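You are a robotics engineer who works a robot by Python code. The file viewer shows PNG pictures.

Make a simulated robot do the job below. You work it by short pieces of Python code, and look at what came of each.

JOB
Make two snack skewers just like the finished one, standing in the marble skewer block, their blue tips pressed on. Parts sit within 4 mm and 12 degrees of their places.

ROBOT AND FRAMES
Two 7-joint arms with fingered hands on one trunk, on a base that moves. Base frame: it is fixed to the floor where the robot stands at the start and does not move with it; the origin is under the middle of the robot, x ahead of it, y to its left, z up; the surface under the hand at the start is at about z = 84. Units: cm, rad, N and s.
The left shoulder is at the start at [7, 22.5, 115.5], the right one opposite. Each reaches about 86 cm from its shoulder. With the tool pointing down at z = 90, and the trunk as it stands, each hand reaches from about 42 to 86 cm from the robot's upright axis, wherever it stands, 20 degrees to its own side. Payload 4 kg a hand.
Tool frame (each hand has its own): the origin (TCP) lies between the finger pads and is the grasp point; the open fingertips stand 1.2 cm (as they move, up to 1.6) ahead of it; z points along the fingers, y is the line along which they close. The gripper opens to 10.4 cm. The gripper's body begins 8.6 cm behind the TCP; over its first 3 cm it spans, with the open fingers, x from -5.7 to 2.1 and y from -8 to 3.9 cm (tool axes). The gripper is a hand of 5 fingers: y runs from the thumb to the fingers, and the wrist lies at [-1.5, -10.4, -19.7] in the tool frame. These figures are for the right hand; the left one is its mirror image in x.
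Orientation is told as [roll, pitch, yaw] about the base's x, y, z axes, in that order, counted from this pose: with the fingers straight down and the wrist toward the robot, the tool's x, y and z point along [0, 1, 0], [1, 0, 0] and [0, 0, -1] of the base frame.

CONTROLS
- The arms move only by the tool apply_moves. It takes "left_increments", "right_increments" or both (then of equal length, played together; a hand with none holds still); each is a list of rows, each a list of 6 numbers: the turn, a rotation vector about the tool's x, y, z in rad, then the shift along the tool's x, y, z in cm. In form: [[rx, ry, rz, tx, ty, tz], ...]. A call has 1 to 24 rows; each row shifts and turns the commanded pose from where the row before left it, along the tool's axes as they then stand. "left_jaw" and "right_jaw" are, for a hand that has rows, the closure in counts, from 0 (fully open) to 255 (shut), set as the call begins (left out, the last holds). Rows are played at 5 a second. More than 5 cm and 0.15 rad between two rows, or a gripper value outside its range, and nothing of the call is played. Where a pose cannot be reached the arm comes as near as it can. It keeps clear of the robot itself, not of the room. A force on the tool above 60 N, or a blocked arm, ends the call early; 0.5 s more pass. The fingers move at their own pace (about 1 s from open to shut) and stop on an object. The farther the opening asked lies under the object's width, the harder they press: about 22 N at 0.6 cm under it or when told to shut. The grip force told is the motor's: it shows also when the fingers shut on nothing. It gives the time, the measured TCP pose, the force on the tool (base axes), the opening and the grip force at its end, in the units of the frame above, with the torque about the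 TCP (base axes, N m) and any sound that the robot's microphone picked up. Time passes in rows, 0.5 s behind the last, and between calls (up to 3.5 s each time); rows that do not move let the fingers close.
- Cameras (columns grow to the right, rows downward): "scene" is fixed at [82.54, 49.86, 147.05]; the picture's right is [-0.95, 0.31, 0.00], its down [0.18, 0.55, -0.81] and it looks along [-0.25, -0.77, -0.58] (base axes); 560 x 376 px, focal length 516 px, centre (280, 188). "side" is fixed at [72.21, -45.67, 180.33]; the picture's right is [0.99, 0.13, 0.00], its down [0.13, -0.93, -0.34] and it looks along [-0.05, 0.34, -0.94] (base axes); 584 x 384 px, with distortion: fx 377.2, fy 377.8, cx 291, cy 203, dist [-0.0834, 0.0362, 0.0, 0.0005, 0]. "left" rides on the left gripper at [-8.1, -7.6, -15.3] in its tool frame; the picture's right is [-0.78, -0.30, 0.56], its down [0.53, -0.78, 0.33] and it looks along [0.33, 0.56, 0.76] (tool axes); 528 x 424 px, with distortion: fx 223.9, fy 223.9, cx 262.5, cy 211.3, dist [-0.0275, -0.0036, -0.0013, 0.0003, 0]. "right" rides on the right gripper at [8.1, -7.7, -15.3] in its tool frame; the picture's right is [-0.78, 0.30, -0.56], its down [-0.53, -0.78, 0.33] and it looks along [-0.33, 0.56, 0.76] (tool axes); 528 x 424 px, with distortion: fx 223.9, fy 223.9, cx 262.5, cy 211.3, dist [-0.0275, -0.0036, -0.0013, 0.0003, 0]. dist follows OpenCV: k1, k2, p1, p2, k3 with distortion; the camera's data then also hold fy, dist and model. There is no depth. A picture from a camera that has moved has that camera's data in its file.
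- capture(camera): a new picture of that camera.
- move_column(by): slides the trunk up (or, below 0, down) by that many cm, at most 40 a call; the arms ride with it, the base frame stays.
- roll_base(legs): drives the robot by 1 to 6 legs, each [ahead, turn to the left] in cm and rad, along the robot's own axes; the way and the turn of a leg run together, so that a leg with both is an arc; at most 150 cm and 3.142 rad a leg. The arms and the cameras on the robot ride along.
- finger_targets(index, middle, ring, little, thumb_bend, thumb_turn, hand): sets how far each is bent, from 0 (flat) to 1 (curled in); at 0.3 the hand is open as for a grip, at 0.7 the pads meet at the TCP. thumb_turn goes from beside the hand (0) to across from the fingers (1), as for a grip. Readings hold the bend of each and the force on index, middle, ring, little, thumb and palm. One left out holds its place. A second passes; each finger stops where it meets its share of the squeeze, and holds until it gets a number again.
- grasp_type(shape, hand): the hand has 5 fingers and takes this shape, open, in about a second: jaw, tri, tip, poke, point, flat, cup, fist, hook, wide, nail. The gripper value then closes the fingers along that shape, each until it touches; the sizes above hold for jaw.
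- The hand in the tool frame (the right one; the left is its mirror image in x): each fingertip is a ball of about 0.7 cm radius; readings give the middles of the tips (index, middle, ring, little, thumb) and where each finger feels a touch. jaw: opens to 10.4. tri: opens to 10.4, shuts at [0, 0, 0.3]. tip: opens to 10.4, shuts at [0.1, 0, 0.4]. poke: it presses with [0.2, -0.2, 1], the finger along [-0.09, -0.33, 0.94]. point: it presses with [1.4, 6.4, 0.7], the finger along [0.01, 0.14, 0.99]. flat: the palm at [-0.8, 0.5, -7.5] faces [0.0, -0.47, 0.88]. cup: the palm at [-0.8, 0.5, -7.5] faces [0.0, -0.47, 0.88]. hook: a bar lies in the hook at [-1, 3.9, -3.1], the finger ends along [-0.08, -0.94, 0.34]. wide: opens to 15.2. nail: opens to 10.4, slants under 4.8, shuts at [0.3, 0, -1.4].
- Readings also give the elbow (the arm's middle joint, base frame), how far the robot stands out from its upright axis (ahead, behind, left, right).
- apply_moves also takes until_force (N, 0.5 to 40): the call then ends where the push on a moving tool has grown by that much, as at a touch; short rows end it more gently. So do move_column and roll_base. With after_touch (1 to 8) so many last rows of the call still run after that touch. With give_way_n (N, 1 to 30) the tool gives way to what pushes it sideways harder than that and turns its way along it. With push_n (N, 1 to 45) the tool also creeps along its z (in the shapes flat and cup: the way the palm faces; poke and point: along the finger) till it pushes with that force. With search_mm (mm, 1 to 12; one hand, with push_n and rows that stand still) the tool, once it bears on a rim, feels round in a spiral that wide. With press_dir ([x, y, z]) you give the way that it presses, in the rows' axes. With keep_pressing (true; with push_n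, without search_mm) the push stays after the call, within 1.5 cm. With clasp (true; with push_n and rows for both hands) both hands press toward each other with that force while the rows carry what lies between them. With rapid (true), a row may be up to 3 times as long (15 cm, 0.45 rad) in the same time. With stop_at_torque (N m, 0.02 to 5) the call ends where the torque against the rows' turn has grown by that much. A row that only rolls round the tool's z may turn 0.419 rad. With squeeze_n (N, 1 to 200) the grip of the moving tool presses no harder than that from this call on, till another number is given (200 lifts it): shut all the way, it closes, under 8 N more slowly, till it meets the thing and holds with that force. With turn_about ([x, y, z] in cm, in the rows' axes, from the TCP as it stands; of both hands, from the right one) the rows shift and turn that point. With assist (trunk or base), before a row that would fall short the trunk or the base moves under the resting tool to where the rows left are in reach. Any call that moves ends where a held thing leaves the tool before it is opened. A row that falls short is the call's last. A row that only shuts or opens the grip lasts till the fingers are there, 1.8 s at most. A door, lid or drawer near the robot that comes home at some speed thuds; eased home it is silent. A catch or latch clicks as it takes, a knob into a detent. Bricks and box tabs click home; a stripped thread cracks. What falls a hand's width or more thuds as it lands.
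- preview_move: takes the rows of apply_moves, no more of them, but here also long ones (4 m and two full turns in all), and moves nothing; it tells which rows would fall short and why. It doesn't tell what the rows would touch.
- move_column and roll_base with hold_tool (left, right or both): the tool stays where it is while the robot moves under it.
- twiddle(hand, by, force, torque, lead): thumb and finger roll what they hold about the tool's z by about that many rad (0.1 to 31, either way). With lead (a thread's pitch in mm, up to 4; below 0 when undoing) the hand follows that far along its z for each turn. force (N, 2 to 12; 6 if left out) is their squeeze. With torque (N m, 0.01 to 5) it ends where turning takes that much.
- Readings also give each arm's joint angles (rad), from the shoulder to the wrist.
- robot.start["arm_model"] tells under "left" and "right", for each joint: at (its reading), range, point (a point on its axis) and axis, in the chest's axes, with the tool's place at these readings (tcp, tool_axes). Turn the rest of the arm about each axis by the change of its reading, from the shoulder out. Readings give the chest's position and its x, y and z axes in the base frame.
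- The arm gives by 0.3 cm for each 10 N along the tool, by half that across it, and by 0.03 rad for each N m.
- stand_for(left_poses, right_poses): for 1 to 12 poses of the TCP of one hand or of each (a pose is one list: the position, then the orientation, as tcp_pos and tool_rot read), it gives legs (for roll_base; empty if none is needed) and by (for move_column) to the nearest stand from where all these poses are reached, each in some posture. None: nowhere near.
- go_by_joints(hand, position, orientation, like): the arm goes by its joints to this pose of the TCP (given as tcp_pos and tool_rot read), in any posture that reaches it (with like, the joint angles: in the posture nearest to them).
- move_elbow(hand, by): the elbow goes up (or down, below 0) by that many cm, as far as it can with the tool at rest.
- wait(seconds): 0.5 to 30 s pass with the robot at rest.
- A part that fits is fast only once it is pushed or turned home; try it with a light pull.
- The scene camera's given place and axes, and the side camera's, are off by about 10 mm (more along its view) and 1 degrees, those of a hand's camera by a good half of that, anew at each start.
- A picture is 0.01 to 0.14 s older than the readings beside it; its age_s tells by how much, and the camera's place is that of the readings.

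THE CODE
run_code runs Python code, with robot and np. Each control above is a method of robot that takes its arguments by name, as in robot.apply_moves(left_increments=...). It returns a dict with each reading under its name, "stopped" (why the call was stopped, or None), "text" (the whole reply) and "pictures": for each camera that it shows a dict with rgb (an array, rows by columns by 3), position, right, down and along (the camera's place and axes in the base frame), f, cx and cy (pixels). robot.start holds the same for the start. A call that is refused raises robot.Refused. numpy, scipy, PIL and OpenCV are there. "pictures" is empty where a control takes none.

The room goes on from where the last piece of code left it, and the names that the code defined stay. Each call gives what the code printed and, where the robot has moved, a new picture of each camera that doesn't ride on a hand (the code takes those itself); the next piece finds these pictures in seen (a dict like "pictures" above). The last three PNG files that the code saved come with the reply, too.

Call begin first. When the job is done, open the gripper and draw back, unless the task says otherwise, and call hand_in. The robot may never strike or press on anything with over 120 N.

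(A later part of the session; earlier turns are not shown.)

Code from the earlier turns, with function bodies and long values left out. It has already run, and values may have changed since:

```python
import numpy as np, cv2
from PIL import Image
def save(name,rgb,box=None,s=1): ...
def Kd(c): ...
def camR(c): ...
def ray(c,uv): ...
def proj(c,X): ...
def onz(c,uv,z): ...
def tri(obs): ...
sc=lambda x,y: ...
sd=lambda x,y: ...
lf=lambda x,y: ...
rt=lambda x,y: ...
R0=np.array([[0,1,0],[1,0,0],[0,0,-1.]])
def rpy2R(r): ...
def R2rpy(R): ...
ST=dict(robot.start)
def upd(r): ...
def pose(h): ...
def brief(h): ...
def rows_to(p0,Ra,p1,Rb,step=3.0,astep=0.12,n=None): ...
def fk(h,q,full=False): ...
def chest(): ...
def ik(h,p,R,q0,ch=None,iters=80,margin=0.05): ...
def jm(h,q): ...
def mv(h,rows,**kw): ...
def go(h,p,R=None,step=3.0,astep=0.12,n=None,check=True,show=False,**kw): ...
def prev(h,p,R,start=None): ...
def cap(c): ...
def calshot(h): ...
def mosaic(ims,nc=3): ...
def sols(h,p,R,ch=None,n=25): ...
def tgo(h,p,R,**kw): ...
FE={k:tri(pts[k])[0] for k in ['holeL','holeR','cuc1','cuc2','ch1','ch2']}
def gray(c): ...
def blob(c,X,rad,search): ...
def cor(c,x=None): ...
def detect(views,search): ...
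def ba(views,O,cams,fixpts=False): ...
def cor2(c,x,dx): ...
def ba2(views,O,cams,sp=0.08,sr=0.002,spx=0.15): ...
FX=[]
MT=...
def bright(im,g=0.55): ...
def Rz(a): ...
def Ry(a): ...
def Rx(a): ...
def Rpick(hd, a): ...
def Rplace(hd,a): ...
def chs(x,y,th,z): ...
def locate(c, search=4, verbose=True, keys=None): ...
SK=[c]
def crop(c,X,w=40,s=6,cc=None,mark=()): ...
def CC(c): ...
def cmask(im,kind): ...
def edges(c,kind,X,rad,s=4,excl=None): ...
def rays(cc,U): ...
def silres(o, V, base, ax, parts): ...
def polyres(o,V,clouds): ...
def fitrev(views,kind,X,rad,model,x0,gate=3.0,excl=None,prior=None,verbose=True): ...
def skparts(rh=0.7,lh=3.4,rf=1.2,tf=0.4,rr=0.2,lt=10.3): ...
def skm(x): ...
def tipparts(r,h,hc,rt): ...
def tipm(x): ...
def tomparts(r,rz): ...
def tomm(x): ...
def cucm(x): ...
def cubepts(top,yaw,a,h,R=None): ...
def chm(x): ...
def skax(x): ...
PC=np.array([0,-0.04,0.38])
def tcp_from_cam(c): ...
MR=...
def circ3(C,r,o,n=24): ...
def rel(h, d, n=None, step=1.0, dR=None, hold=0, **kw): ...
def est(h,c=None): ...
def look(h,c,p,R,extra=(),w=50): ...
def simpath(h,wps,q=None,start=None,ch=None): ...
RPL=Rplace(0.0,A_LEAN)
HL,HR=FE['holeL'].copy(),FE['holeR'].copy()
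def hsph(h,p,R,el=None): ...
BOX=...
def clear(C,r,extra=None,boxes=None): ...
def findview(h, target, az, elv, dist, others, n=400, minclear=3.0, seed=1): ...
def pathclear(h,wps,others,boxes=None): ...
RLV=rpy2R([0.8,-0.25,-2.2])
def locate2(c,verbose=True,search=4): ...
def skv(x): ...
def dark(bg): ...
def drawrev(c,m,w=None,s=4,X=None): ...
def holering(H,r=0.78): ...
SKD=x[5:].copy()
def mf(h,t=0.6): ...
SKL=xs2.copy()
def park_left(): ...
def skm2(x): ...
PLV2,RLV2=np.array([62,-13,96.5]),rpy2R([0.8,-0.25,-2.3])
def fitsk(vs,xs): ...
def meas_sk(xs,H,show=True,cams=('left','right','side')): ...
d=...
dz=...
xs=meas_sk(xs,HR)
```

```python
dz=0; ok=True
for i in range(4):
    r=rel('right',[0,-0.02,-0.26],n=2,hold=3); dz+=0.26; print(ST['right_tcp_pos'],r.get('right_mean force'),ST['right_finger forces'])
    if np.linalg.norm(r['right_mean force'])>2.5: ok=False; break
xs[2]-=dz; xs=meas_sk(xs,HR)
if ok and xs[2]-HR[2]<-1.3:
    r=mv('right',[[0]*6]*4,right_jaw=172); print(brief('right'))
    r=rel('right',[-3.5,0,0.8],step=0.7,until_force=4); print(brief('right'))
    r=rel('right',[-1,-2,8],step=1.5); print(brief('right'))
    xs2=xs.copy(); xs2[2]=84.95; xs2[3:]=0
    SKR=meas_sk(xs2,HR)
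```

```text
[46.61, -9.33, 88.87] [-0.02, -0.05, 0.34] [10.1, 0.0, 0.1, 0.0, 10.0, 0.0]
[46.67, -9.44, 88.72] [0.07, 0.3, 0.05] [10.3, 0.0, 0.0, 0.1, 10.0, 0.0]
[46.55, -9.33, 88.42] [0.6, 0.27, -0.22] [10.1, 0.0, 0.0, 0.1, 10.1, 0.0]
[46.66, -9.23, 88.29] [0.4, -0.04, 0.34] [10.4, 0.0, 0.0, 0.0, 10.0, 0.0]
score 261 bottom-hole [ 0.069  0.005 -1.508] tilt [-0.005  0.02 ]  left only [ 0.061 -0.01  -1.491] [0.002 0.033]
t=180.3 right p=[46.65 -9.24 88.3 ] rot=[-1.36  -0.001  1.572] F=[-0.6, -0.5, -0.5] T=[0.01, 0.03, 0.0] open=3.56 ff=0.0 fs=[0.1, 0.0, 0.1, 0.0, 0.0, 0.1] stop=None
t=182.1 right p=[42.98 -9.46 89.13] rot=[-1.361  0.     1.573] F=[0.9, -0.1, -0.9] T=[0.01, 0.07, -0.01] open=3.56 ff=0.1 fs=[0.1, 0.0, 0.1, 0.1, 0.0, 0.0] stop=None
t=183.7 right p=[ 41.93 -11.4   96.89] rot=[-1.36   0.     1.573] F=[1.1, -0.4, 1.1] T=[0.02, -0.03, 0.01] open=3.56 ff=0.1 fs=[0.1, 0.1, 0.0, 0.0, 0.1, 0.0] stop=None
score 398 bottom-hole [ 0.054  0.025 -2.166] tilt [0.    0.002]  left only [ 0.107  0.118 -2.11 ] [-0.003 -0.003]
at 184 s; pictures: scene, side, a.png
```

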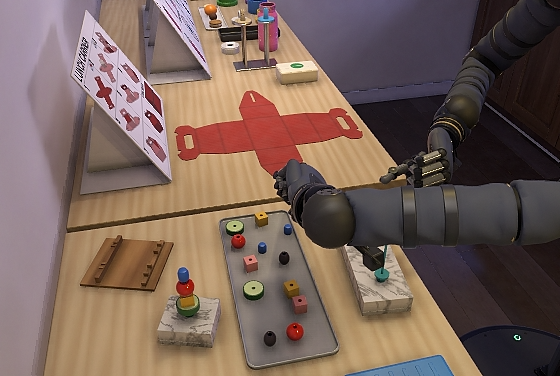

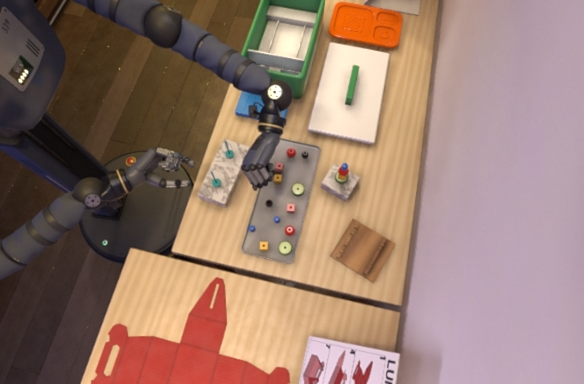

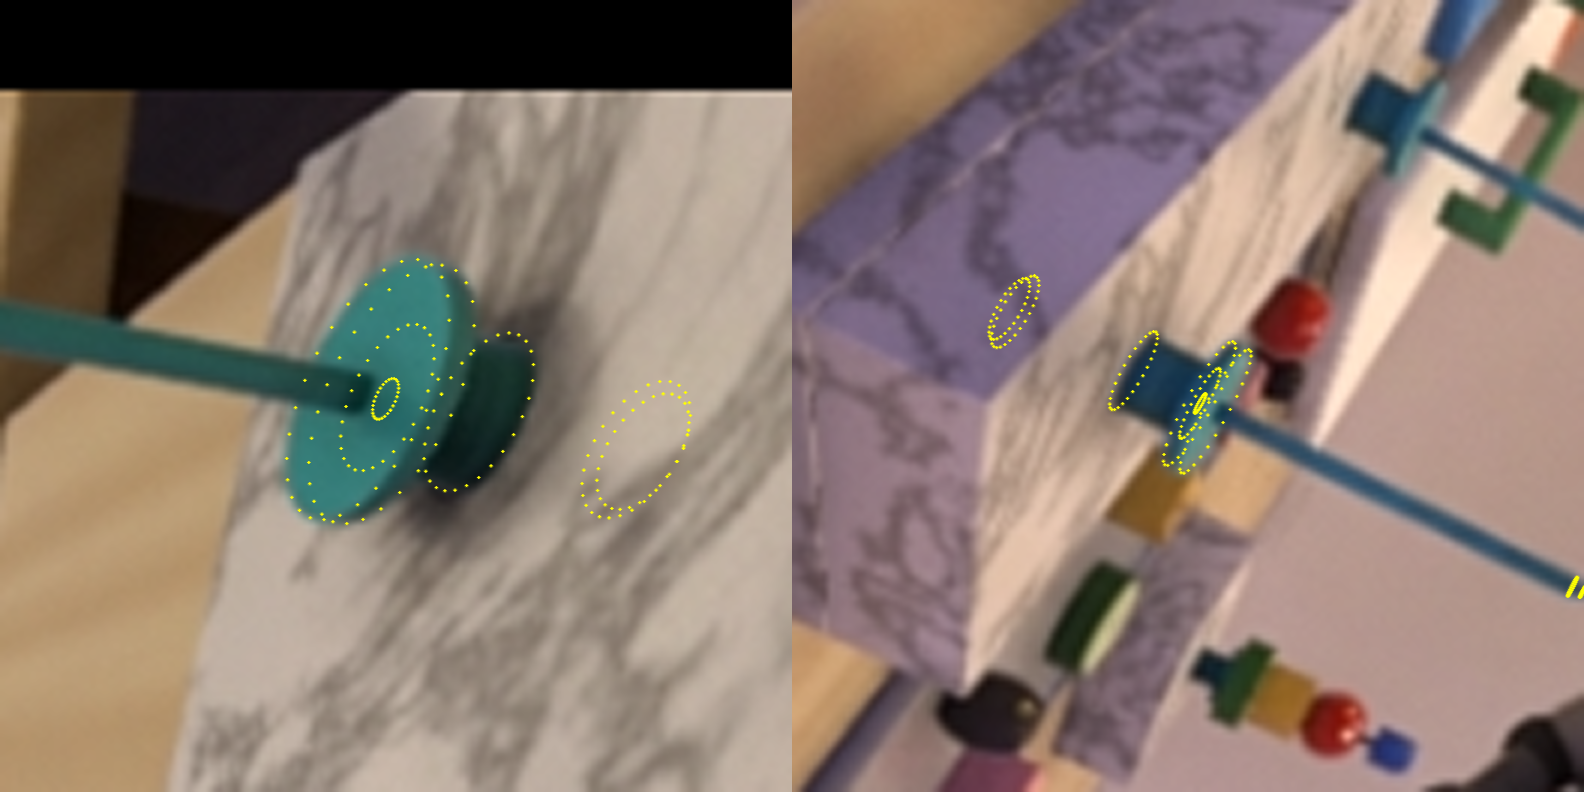

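```python
del FE['holeR']
BOX.append(([45.7,-10.9,84],[48.3,-8.3,96.5]))
for p,R in [(PLV2+[2,6,10],RLV2),([58,12,114],rpy2R([0,0,-1.2])),([44,16,117],rpy2R([0,0,-0.6]))]: tgo('left',p,R)
tgo('right',[43,-16,106],RPL)
B=np.radians(15)
def Rfood(yaw,b=B): return Rz(yaw)@Rx(b)@R0
print(Rfood(0))
tgo('right',[52,-22,108],Rfood(0.6))
r=upd(robot.roll_base(legs=[[8,0]])); print(r['stopped'],ST['robot x, y, heading'],ST['chest position'])
r=upd(robot.move_column(by=-2)); print(brief('right'),ST['right_joint angles'],ST['right_elbow'],ST['chest position'])
def ortho(c,z,x0=54,x1=76,y0=-30,y1=10,s=30):
    xs_=np.arange(x0,x1,1/s); ys=np.arange(y1,y0,-1/s); X,Y=np.meshgrid(xs_,ys)
    U=proj(CC(c),np.c_[X.ravel(),Y.ravel(),np.full(X.size,z)]).astype(np.float32).reshape(*X.shape,2)
    im=cv2.remap(c['rgb'],U[...,0],U[...,1],cv2.INTER_CUBIC)
    for x in range(x0,x1,2): cv2.line(im,((x-x0)*s,0),((x-x0)*s,12),(0,0,0),1); cv2.putText(im,str(x),((x-x0)*s,26),0,0.45,(0,0,0),1)
    for y in range(y0,y1,2): cv2.line(im,(0,(y1-y)*s),(12,(y1-y)*s),(0,0,0),1); cv2.putText(im,str(y),(14,(y1-y)*s+4),0,0.45,(0,0,0),1)
    return im
Image.fromarray(np.hstack([ortho(SK[0],84.7),ortho(FX[0],84.7)])).save('a.png')
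```

```text
off target [0.   0.06 0.49] 0.003
[[ 0.     1.     0.   ]
 [ 0.966  0.     0.259]
 [ 0.259  0.    -0.966]]
  off target [ 0.13 -0.16 -0.57] 0.005
None [4.03, -0.05, 0.001] [4.14, 0.1, 126.17]
t=196.4 right p=[ 60.17 -21.94 105.45] rot=[ 0.257 -0.001  0.595] F=[0.6, -0.1, 0.3] T=[-0.01, 0.03, -0.02] open=3.56 ff=0.0 fs=[0.1, 0.1, 0.0, 0.1, 0.0, 0.0] stop=None [0.806, 0.721, -0.398, 1.698, 1.279, -1.518, 0.033] [30.62, -43.52, 108.43] [4.13, 0.24, 124.3]
at 196 s; pictures: scene, side, a.png
```

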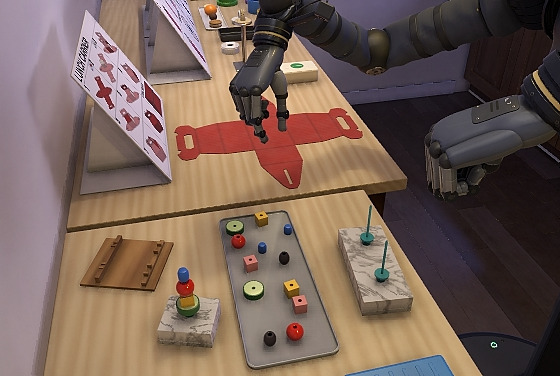

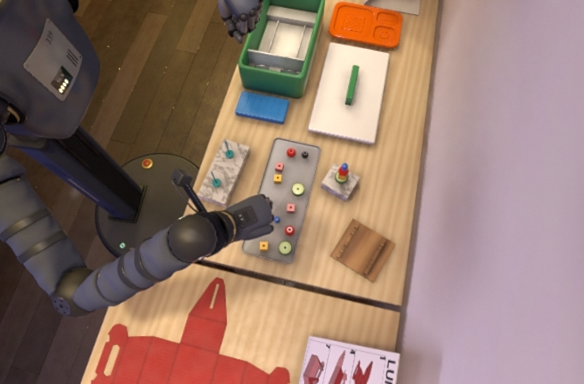

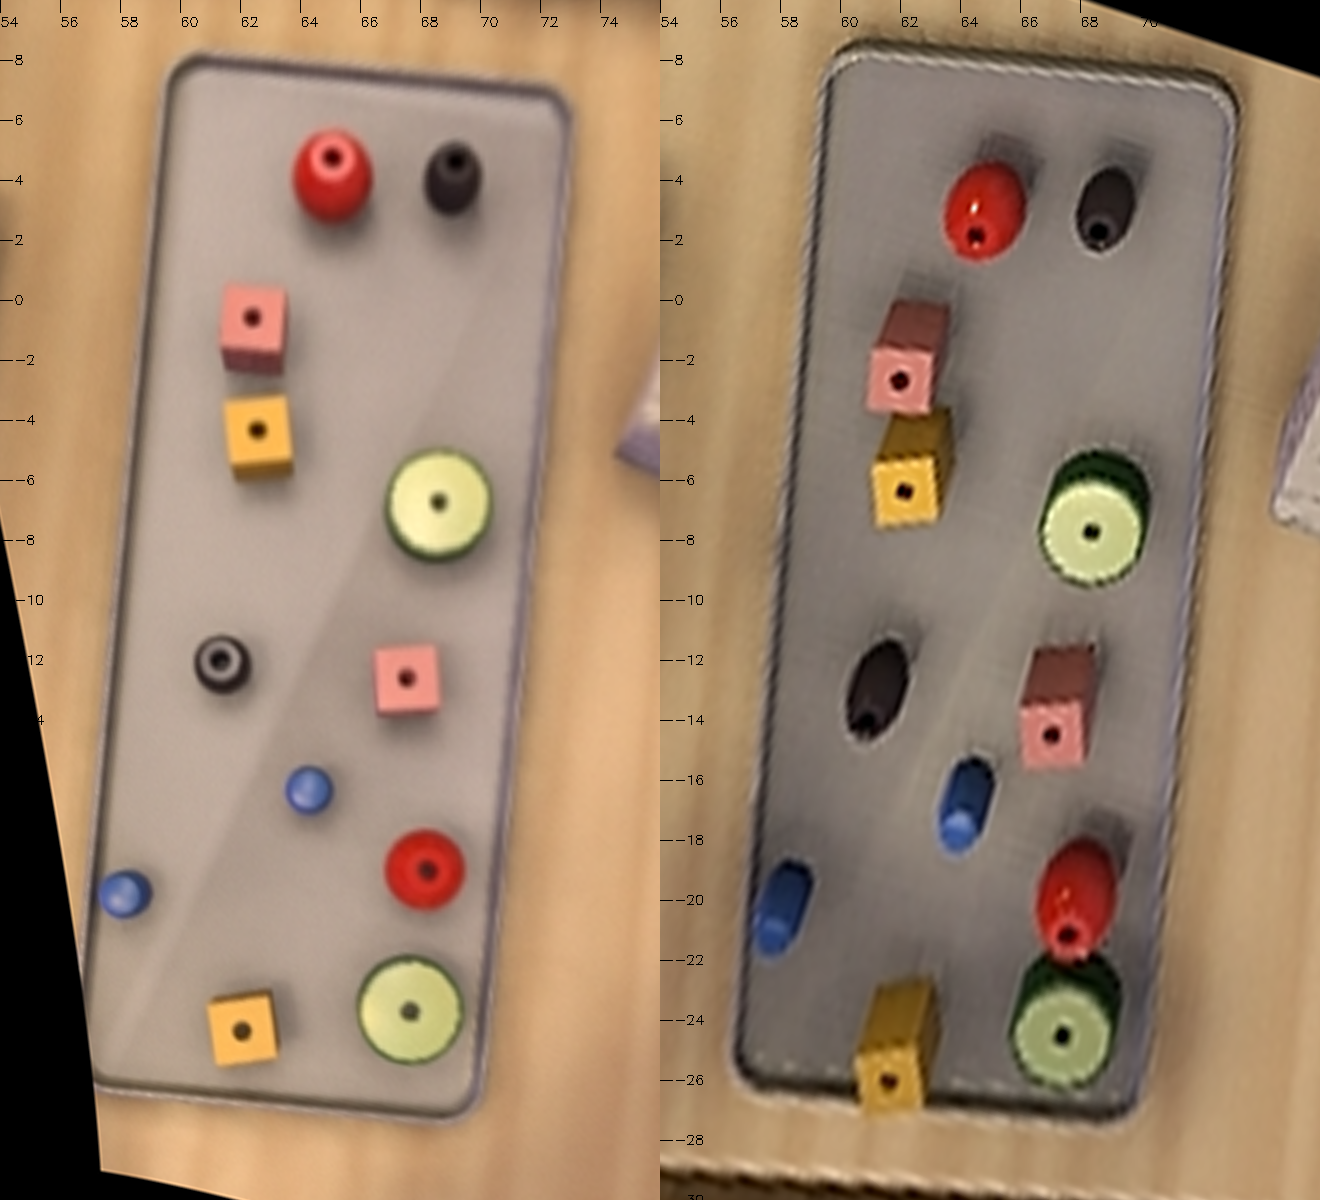

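```python
def est(h,c=None):
    c=cap(h) if c is None else c
    locate2(c,verbose=False); p,R=tcp_from_cam(c); p0,R0_=pose(h)
    return 0.7*p+0.3*p0,R,c
def pinchc(h='right'):
    f=np.array(ST[h+'_fingertips']); return (f[0]+f[4])/2+[0,0.05,0]
def jawfor(w): return int(round(255*(1-w/10.4)))
def approach(G,yaw,w,hover=4.0):
    R=Rfood(yaw); G=np.array(G,float)
    p,_=pose('right')
    ok=tgo('right',np.r_[(G-R@PC)[:2],max(p[2]-6,96)],R,right_jaw=jawfor(w))
    ok=ok and tgo('right',G-R@PC+[0,0,hover],R,step=1.5)
    if not ok: return None
    mv('right',[[0]*6]*2)
    p,Rm,c=est('right'); e=G-(p+Rm@pinchc()); print('hover error',e,ST['right_opening'],ST['right_joint angles'])
    r=rel('right',e+[0,0,0.5],step=0.7,until_force=4)
    p,Rm,c=est('right'); e=G-(p+Rm@pinchc()); print('low error',e,brief('right'))
    return e
Gc=np.r_[FE['cuc1'][:2],85.12]
e=approach(Gc,1.1,4.4)
p,R,c=est('right'); save('a.png',look('right',c,p,R,[Gc[None]]))
```

```text
hover error [ 0.054  0.043 -4.064] 4.42 [1.011, 0.178, -0.648, 0.764, 1.262, -1.346, -0.78]
low error [-0.039 -0.006 -0.391] t=202.7 right p=[68.71 -7.01 85.85] rot=[0.264 0.003 1.099] F=[-0.3, -0.3, 0.7] T=[0.02, 0.01, -0.06] open=4.42 ff=0.1 fs=[0.1, 0.1, 0.0, 0.1, 0.0, 0.0] stop=None
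at 203 s; pictures: scene, side, a.png
```

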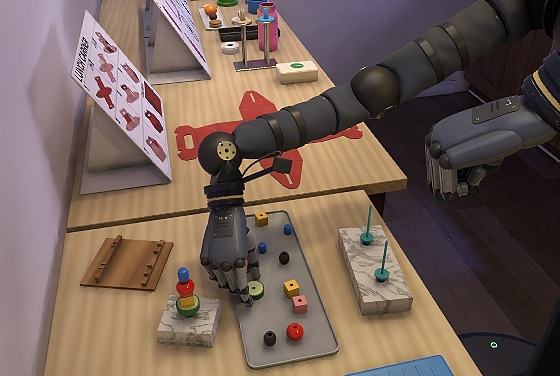

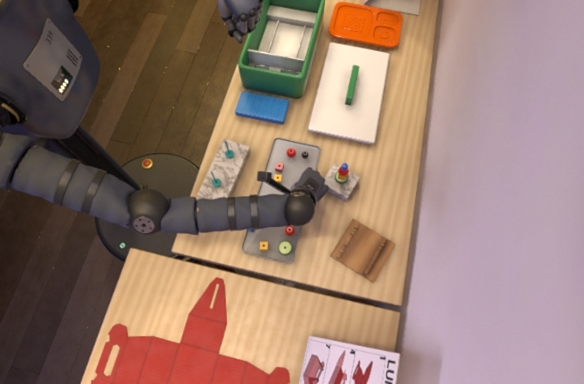

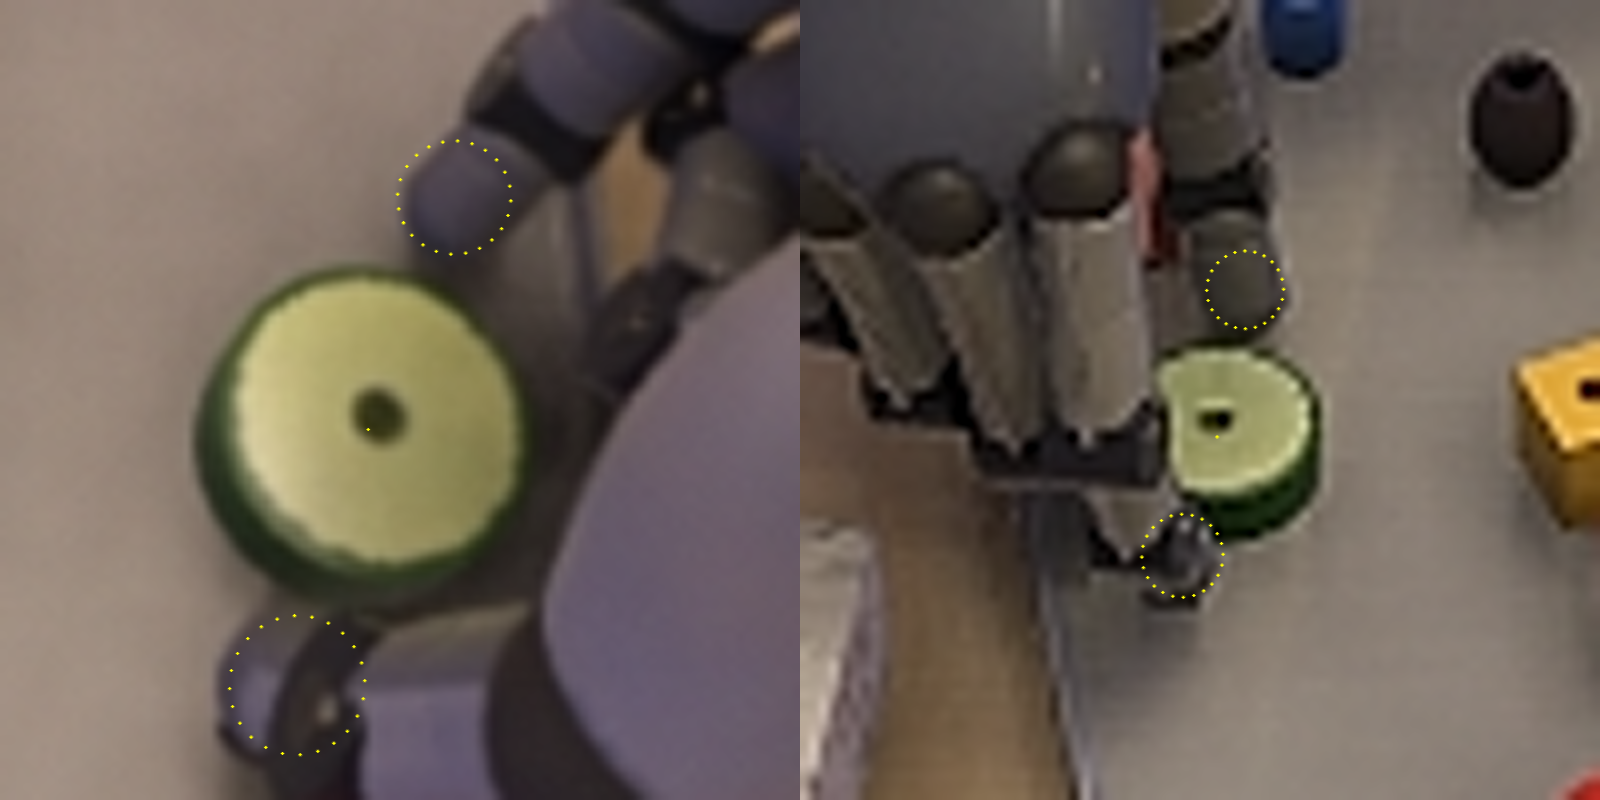

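```python
def feel_down(n=8,s=0.1):
    for i in range(n):
        r=rel('right',[0,0,-s],n=1,hold=2); fs=ST['right_finger forces']
        print(ST['right_tcp_pos'],r.get('right_mean force'),fs,ST['right_fingertips'][0],ST['right_fingertips'][4])
        if max(fs)>0.4 or r['right_mean force'][2]>1.2: return True
    return False
rel('right',[e[0],e[1],-0.1],n=1)
hit=feel_down(7)
p,R,c=est('right'); print(hit,'pinch centre',p+R@pinchc())
```

```text
[68.69, -7.05, 85.66] [-0.54, -0.06, 0.11] [0.0, 0.0, 0.1, 0.0, 0.1, 0.0] [0.11, 2.89, 0.36] [-0.03, -3.07, 0.29]
[68.71, -7.04, 85.64] [-0.11, -0.41, 1.71] [0.1, 0.0, 0.0, 0.1, 2.3, 0.1] [0.11, 2.89, 0.36] [-0.03, -3.07, 0.29]
True pinch centre [68.546 -6.998 85.317]
at 205 s; pictures: scene, side
```

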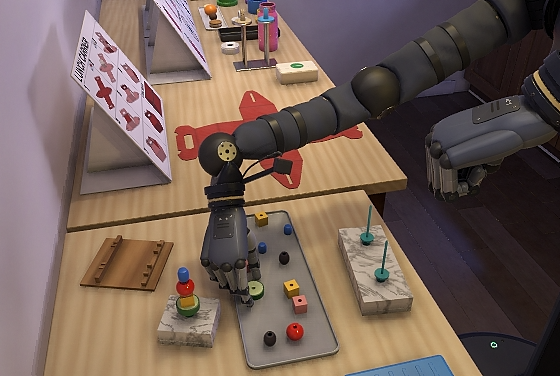

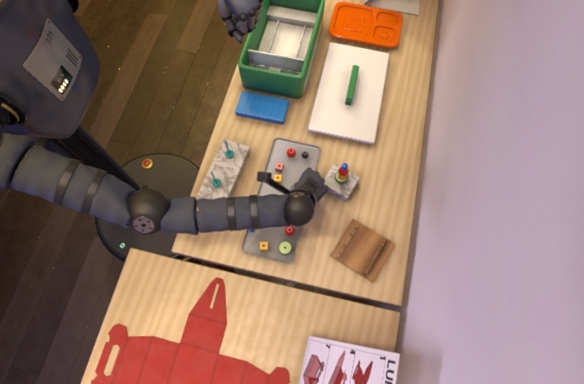

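```python
print(ST.get('right_touch'),ST['right_fingertips'])
t=[x for x in ST['right_touch'] if x is not None]
print(np.array(t)@R.T+p)
cs=cap('scene')
save('a.png',look('right',c,p,R,[np.array(t)@R.T+p]))
```

```text
[None, None, None, None, [-0.46, -3.31, 1.11]] [[0.11, 2.89, 0.36], [-0.88, -0.43, -4.7], [-2.59, -0.75, -5.45], [-3.73, -0.75, -6.18], [-0.03, -3.07, 0.29]]
[[ 67.303 -10.038  84.438]]
at 205 s; pictures: a.png
```

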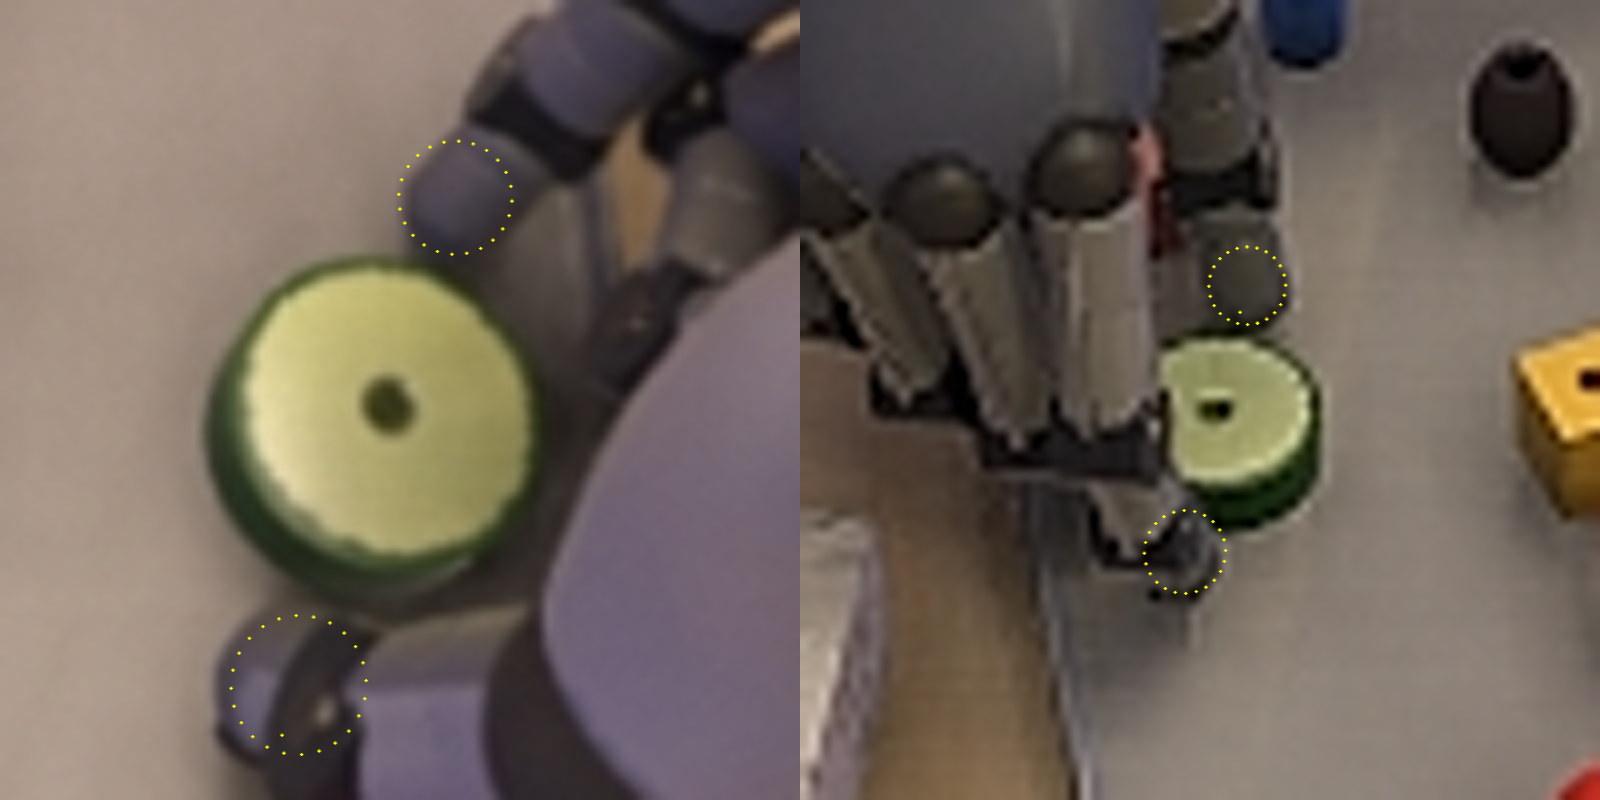

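```python
rel('right',[0,0,0.04],n=1)
r=mv('right',[[0]*6]*5,right_jaw=255,squeeze_n=5); print(brief('right'),ST['right_fingertips'],ST.get('right_touch'))
p,R,c=est('right'); i1=look('right',c,p,R)
r=rel('right',[0,0,1.0],step=0.25); print(brief('right'),ST['right_fingertips'],ST.get('right_touch'))
p,R,c=est('right'); save('a.png',np.vstack([i1,look('right',c,p,R)]))
```

```text
t=207.2 right p=[68.56 -6.95 85.66] rot=[0.262 0.004 1.098] F=[-0.2, -0.5, 2.2] T=[-0.02, 0.02, 0.05] open=2.95 ff=2.5 fs=[3.2, 0.0, 0.0, 0.0, 4.7, 0.0] stop=None [[0.0, 2.3, 0.39], [-0.94, -0.37, -5.3], [-2.6, -0.59, -6.17], [-3.53, -0.78, -6.62], [0.0, -2.31, 0.31]] [[0.04, 1.82, 0.38], None, None, None, [-0.19, -1.91, 0.57]]
t=208.3 right p=[68.67 -6.91 86.64] rot=[0.262 0.003 1.097] F=[0.0, -0.7, -0.2] T=[-0.01, 0.01, -0.01] open=2.96 ff=2.7 fs=[3.3, 0.1, 0.0, 0.0, 3.2, 0.0] stop=None [[0.0, 2.3, 0.39], [-0.94, -0.37, -5.3], [-2.6, -0.59, -6.17], [-3.53, -0.78, -6.62], [0.0, -2.31, 0.31]] [[0.11, 1.76, 0.4], None, None, None, [-0.02, -1.67, 0.36]]
at 208 s; pictures: scene, side, a.png
```

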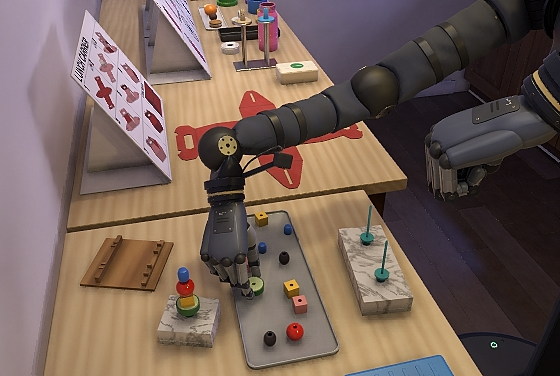

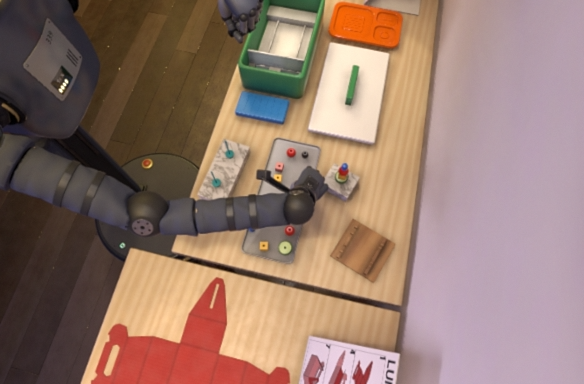

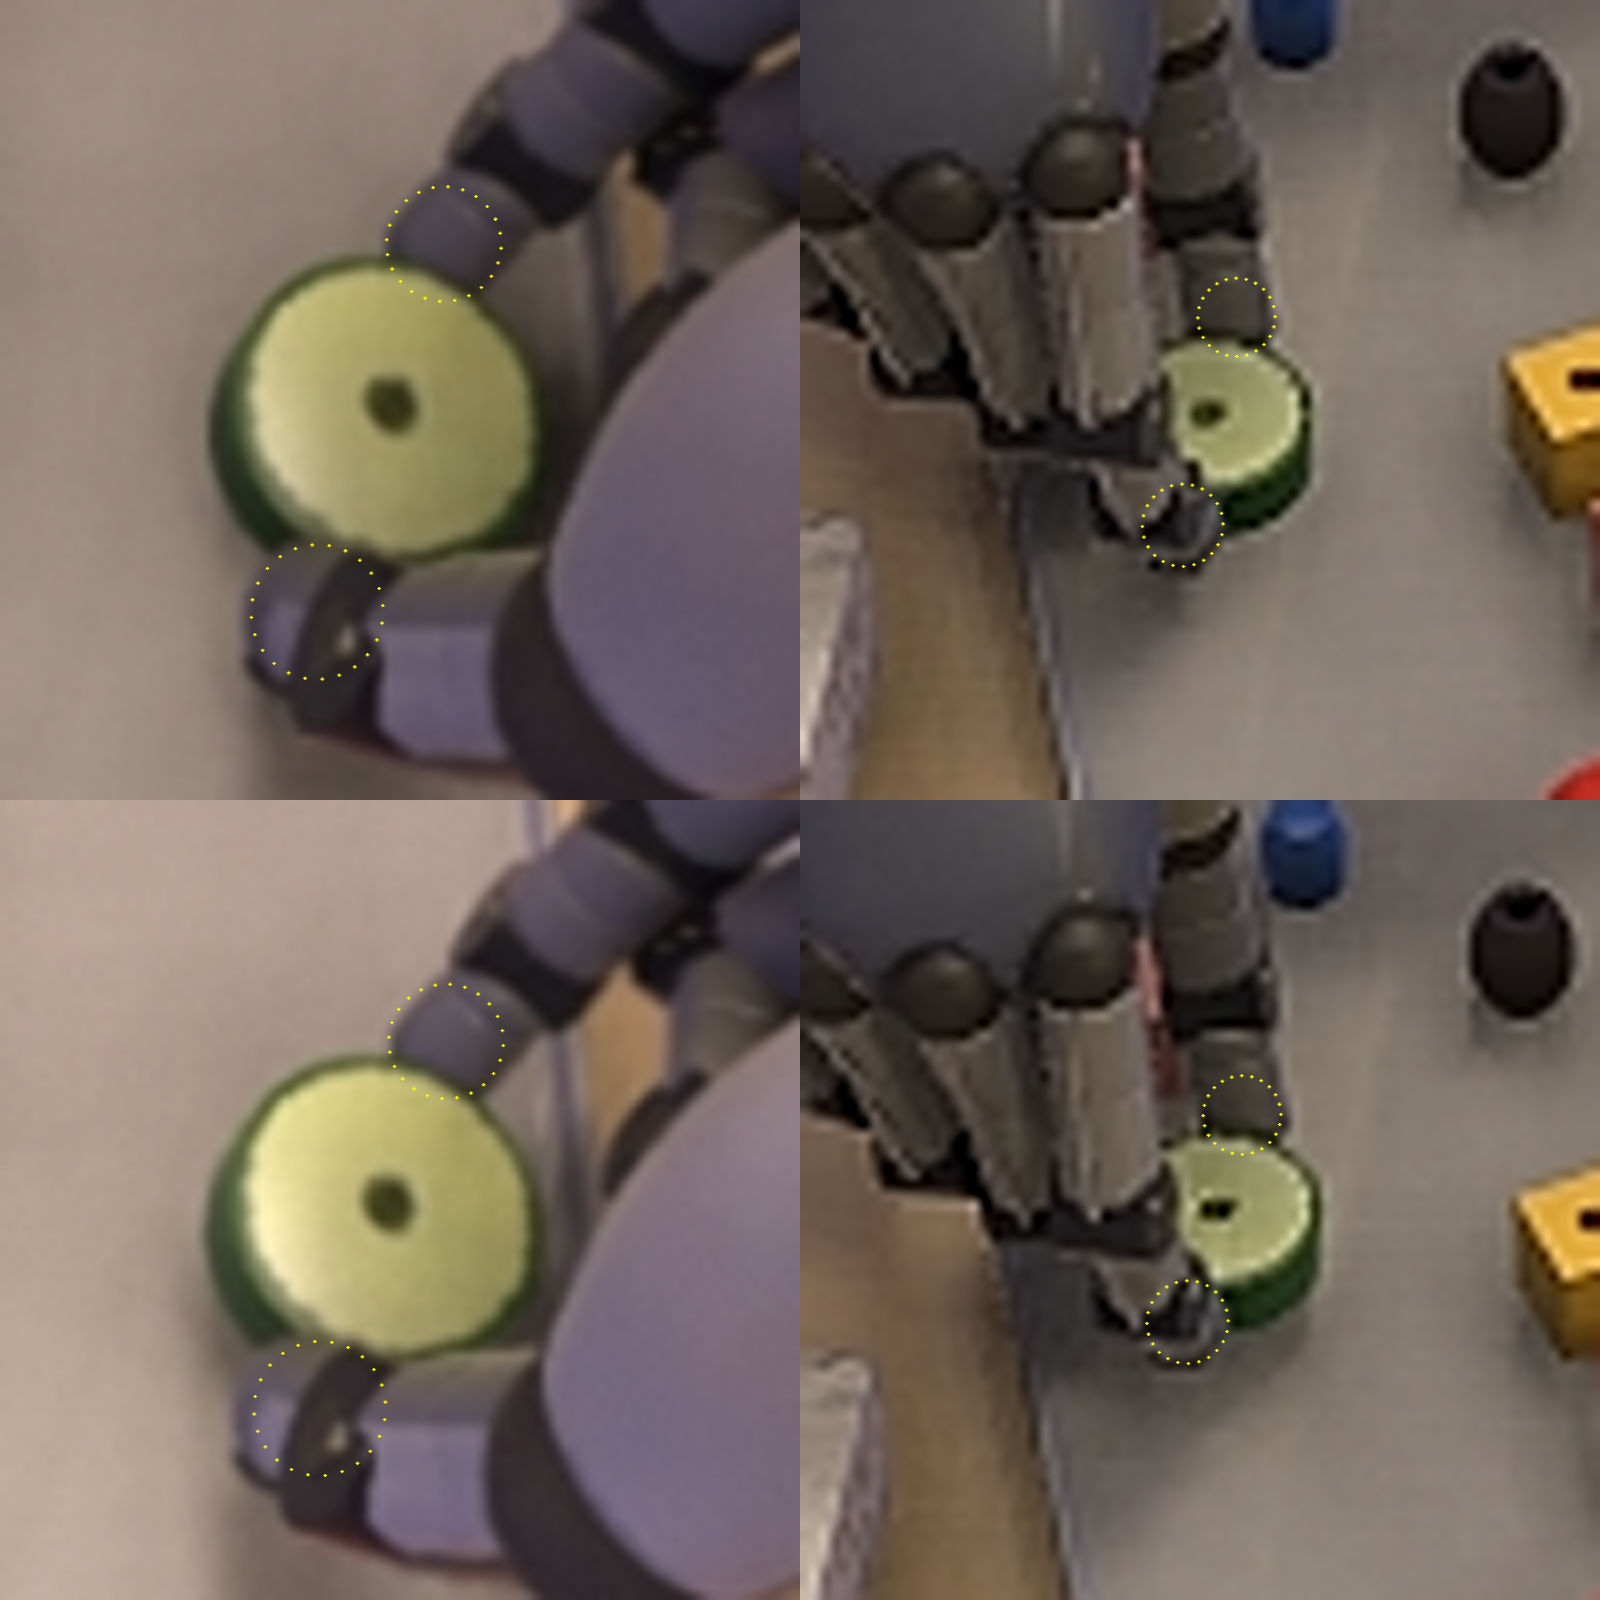

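```python
del FE['cuc1']
TL=SKL[:3]+np.array([SKL[3],SKL[4],1])*SKD[5]; TR=SKR[:3]+np.array([SKR[3],SKR[4],1])*SKD[5]; print(TL,TR)
TL=np.r_[HL[:2]+0.04,95.42]; TR=np.r_[HR[:2]+0.04,95.42]
r=rel('right',[0,0,5],step=1.0)
tgo('right',[63,-6,99.5],Rfood(0.9),step=1.5,astep=0.06); print(brief('right'))
Rf=Rfood(0.7)
tgo('right',TL+[0,0,0.9+2.0]-Rf@PC,Rf,step=1.5,astep=0.06); print(brief('right'),ST['right_joint angles'],ST['right_elbow'])
def othersR(dzs=(0,-3,-6,-9)):
    Cs,rs_=[],[]
    for dz in dzs:
        p,R=pose('right'); C,r=hsph('right',p+[0,0,dz],R,ST['right_elbow']); Cs.append(C); rs_.append(r)
    return np.vstack(Cs),np.concatenate(rs_)
OT=othersR()
for P_,R_ in [(np.array([64,-4,95.5]),RLV),(np.array([65,-3,95.5]),rpy2R([0.95,-0.25,-2.2])),(np.array([66,-3,96.5]),rpy2R([1.0,-0.3,-2.2]))]:
    cp=P_+R_@MT['left']; v=(R_@MR['left']).T@(TL-cp)
    print('cam',cp,'px',v[:2]/v[2]*224+[262,211],'dist',np.linalg.norm(v))
    pathclear('left',[([60,16,114],rpy2R([0,0,-1.2])),(P_+[4,6,10],R_),(P_,R_)],OT)
```

```text
[48.775 -0.621 95.425] [47.053 -9.584 95.413]
t=211.6 right p=[63.06 -5.92 99.45] rot=[ 0.257 -0.004  0.904] F=[0.2, 0.9, -0.2] T=[-0.03, 0.01, -0.03] open=2.96 ff=2.8 fs=[3.0, 0.0, 0.0, 0.0, 3.1, 0.0] stop=None
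t=214.1 right p=[48.66 -0.73 98.61] rot=[0.264 0.001 0.705] F=[0.1, 0.3, 0.2] T=[-0.01, 0.04, -0.02] open=3.05 ff=3.0 fs=[3.2, 0.0, 0.1, 0.0, 3.2, 0.1] stop=None [0.649, 0.417, -0.705, 2.079, 0.876, -1.491, 0.44] [30.74, -34.5, 100.63]
cam [55.576 12.738 98.242] px [294.706   9.667] dist 15.384086231978753
  path [ 60.  16. 114.] err 0.0 margin 0.42 clear 14.7
  path [ 68.    2.  105.5] err 0.0 margin 0.75 clear 7.7
  path [64.  -4.  95.5] err 0.0 margin 0.8 clear 0.8
cam [55.78  13.54  95.777] px [253.48  -10.976] dist 15.934726607616573
  path [ 60.  16. 114.] err 0.0 margin 0.42 clear 14.7
  path [ 69.    3.  105.5] err 0.0 margin 0.76 clear 5.1
  path [65.  -3.  95.5] err 0.0 margin 0.78 clear 0.6
cam [56.559 13.39  95.556] px [266.603 -40.73 ] dist 16.160756333283565
  path [ 60.  16. 114.] err 0.0 margin 0.42 clear 14.7
  path [ 70.    3.  106.5] err 0.0 margin 0.74 clear 4.7
  path [66.  -3.  96.5] err 0.0 margin 0.74 clear 0.6
at 214 s; pictures: scene, side
```

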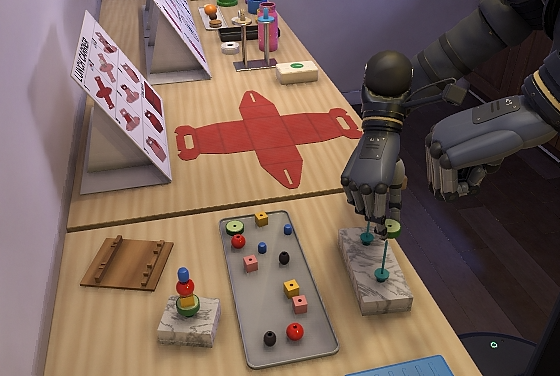

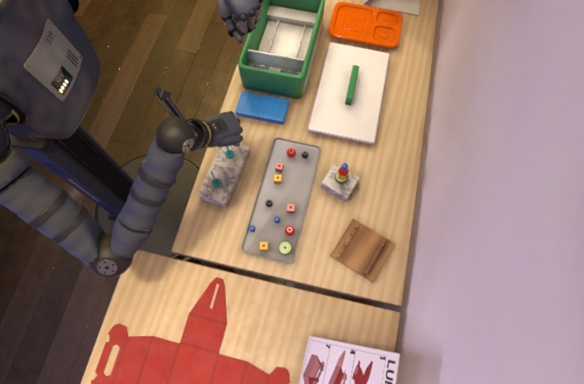

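```python
V=findview('left',TL,(40,130),(-5,35),(12,24),OT,n=5000,minclear=3.0,seed=2); print(len(V))
for o in V[:10]: print(np.round(o['p'],1),np.round(R2rpy(o['R']),2),{k:round(float(o[k]),1) for k in ['cl','d','az','elv','dq']},np.round(o['q'],1),np.round(o['el']))
cr=cap('right'); locate2(cr); cs=cap('scene'); cd=cap('side')
save('a.png',np.hstack([crop(cr,TL,50,8,mark=[TL[None]]),crop(cs,TL,40,10,mark=[TL[None]])]))
```

```text
134
[ 38.3   3.6 103.6] [2.18 0.96 2.88] {'cl': 3.3, 'd': 12.4, 'az': 43.3, 'elv': 26.4, 'dq': 1.2} [ 1.3  0.6 -1.7  1.5  2.6 -1.6  1.8] [ 38.  40. 115.]
[35.4 -4.  99. ] [-3.02  0.92 -1.59] {'cl': 3.5, 'd': 12.9, 'az': 104.3, 'elv': 4.5, 'dq': 1.2} [ 0.5  0.8 -1.3  2.   2.6 -0.6  1.1] [ 23.  45. 103.]
[39.   4.1 97.2] [1.74 1.22 2.47] {'cl': 3.5, 'd': 12.7, 'az': 41.7, 'elv': 24.5, 'dq': 1.2} [ 1.2  0.6 -1.5  1.6  2.2 -1.6  1.8] [ 37.  40. 113.]
[37.8 -6.7 98. ] [-2.85  0.97 -1.23] {'cl': 4.3, 'd': 12.7, 'az': 109.9, 'elv': 8.6, 'dq': 1.3} [ 0.4  0.7 -1.2  2.   2.3 -0.3  1.3] [ 21.  43. 100.]
[38.5 -7.4 97.7] [-2.99  0.94 -1.21] {'cl': 3.8, 'd': 13.2, 'az': 117.2, 'elv': 1.5, 'dq': 1.4} [ 0.2  0.7 -1.1  2.   2.2 -0.2  1.4] [18. 41. 98.]
[39.8  4.5 94.9] [1.13 1.25 1.96] {'cl': 3.6, 'd': 13.7, 'az': 46.2, 'elv': 28.2, 'dq': 1.3} [ 1.2  0.7 -1.5  1.7  2.1 -1.5  1.9] [ 36.  42. 113.]
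[59.   7.6 94.1] [ 0.27 -0.4  -0.95] {'cl': 3.2, 'd': 14.7, 'az': 119.9, 'elv': 29.5, 'dq': 1.1} [ 1.   0.9 -1.4  2.   0.4 -0.5  0.6] [ 31.  46. 112.]
[36.4 -0.5 96.7] [1.55 1.24 2.77] {'cl': 4.4, 'd': 12.9, 'az': 77.2, 'elv': 27.7, 'dq': 1.7} [ 1.   0.8 -1.5  2.   2.  -1.   2.2] [ 32.  45. 112.]
[38.4 -1.2 99.1] [1.55 1.04 2.73] {'cl': 3.1, 'd': 12.7, 'az': 59.9, 'elv': 29.6, 'dq': 1.8} [ 1.1  0.7 -1.5  1.8  2.2 -1.2  2.3] [ 35.  43. 113.]
[37.6 -0.3 95. ] [1.27 1.37 2.5 ] {'cl': 3.8, 'd': 13.2, 'az': 75.6, 'elv': 28.9, 'dq': 1.7} [ 1.   0.8 -1.5  2.   1.9 -1.   2.2] [ 32.  45. 111.]
right 107 dx [ 0.115  0.835 -0.906] [ 0.001 -0.067 -0.048] {'cuc2': 0.08, 'ch2': 0.02} ['stip', 'tom2', 'tip1', 'tip2']
at 214 s; pictures: a.png
```

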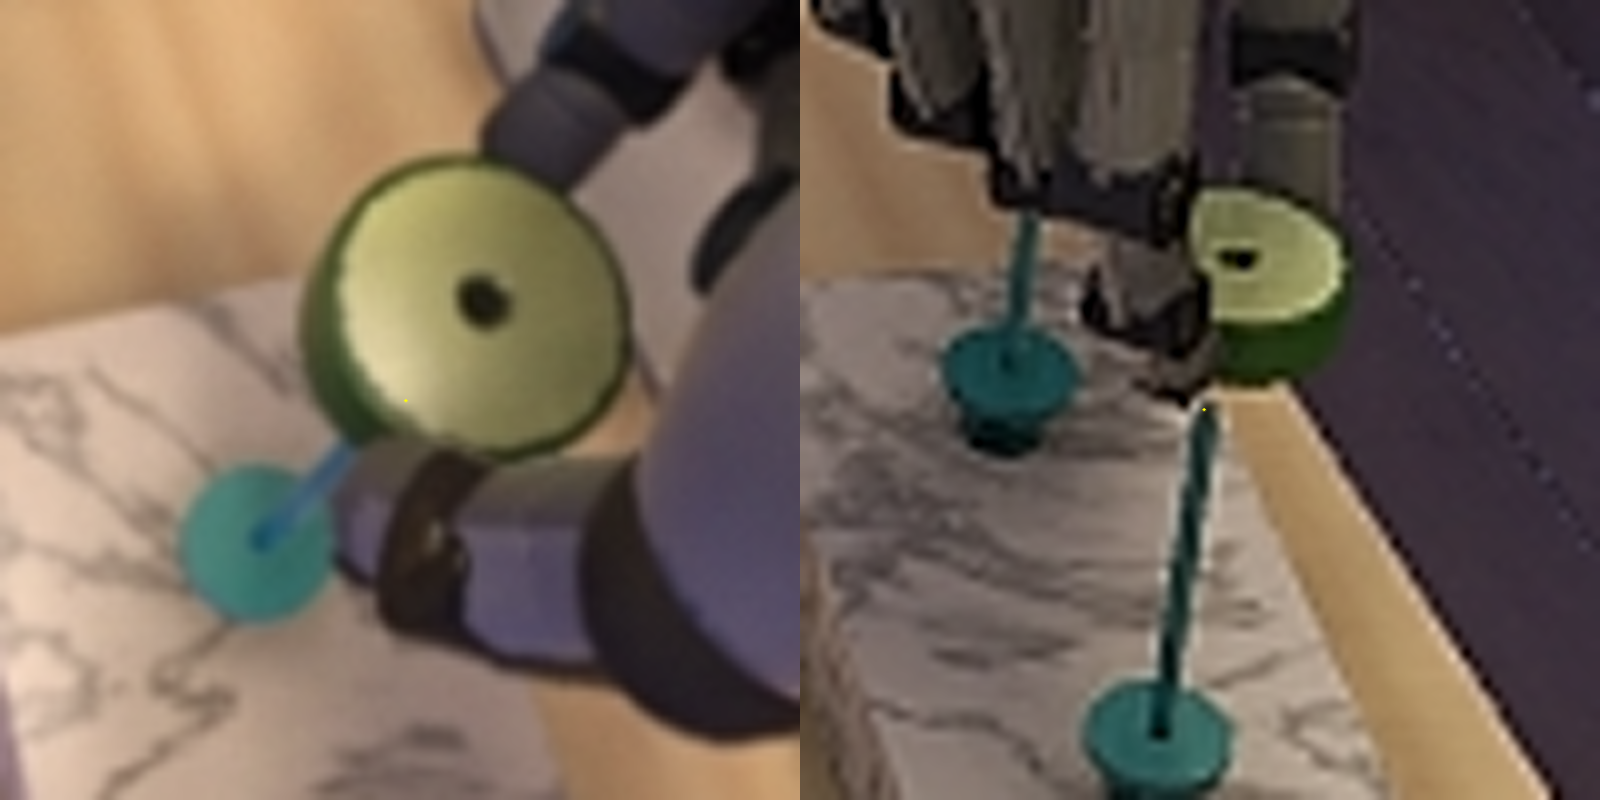

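```python
p,R=tcp_from_cam(cr); X0=p+R@pinchc()+[0,0,0.15]
ur=blob(CC(cr),X0,0.27,4); us=blob(CC(cs),X0,0.27,4); print(ur,us)
X,e=tri([(CC(cr),ur),(CC(cs),us)]); print('top hole - rod tip',X-TL,e)
xk=fitrev([cr,cs],'teal',HL+[0,0,4],6,skv,np.r_[TL[:2],84.95,0,0],gate=3,prior=[.1,.1,.03,.02,.02]); print(xk[:3]+np.r_[xk[3:],1]*SKD[5]-TL)
PO,RO=np.array([59.5,7.6,94.3]),rpy2R([0.27,-0.4,-0.95])
wps=[([62,14,108],RO),(PO,RO)]
if pathclear('left',wps,OT)>2.5:
    for p_,R_ in wps:
        if not tgo('left',p_,R_,step=2): break
cl=cap('left'); locate2(cl); save('a.png',cl['rgb'],None,2); print(brief('right'))
```

```text
[260.02  238.366] [389.346 225.381]
top hole - rod tip [-0.097  0.129  3.089] [[-0.2, -0.1], [-0.1, -0.1]]
  fit [48.658 -0.675 84.898  0.003 -0.003] n [60, 89] med 0.16
[-0.033  0.036 -0.044]
  path [ 62.  14. 108.] err 0.0 margin 0.39 clear 9.9
  path [59.5  7.6 94.3] err 0.001 margin 0.5 clear 3.5
left 110 dx [0.263 0.078 0.386] [ 0.008 -0.129 -0.075] {'ch1': 0.11, 'ham1': 0.09} ['stip', 'stom', 'tom1', 'tom2', 'tip1', 'tip2']
t=217.9 right p=[48.71 -0.75 98.65] rot=[0.263 0.002 0.697] F=[-0.3, -0.2, -0.3] T=[0.02, -0.02, -0.01] open=3.05 ff=2.9 fs=[3.3, 0.0, 0.0, 0.1, 3.1, 0.0] stop=None
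at 218 s; pictures: scene, side, a.png
```

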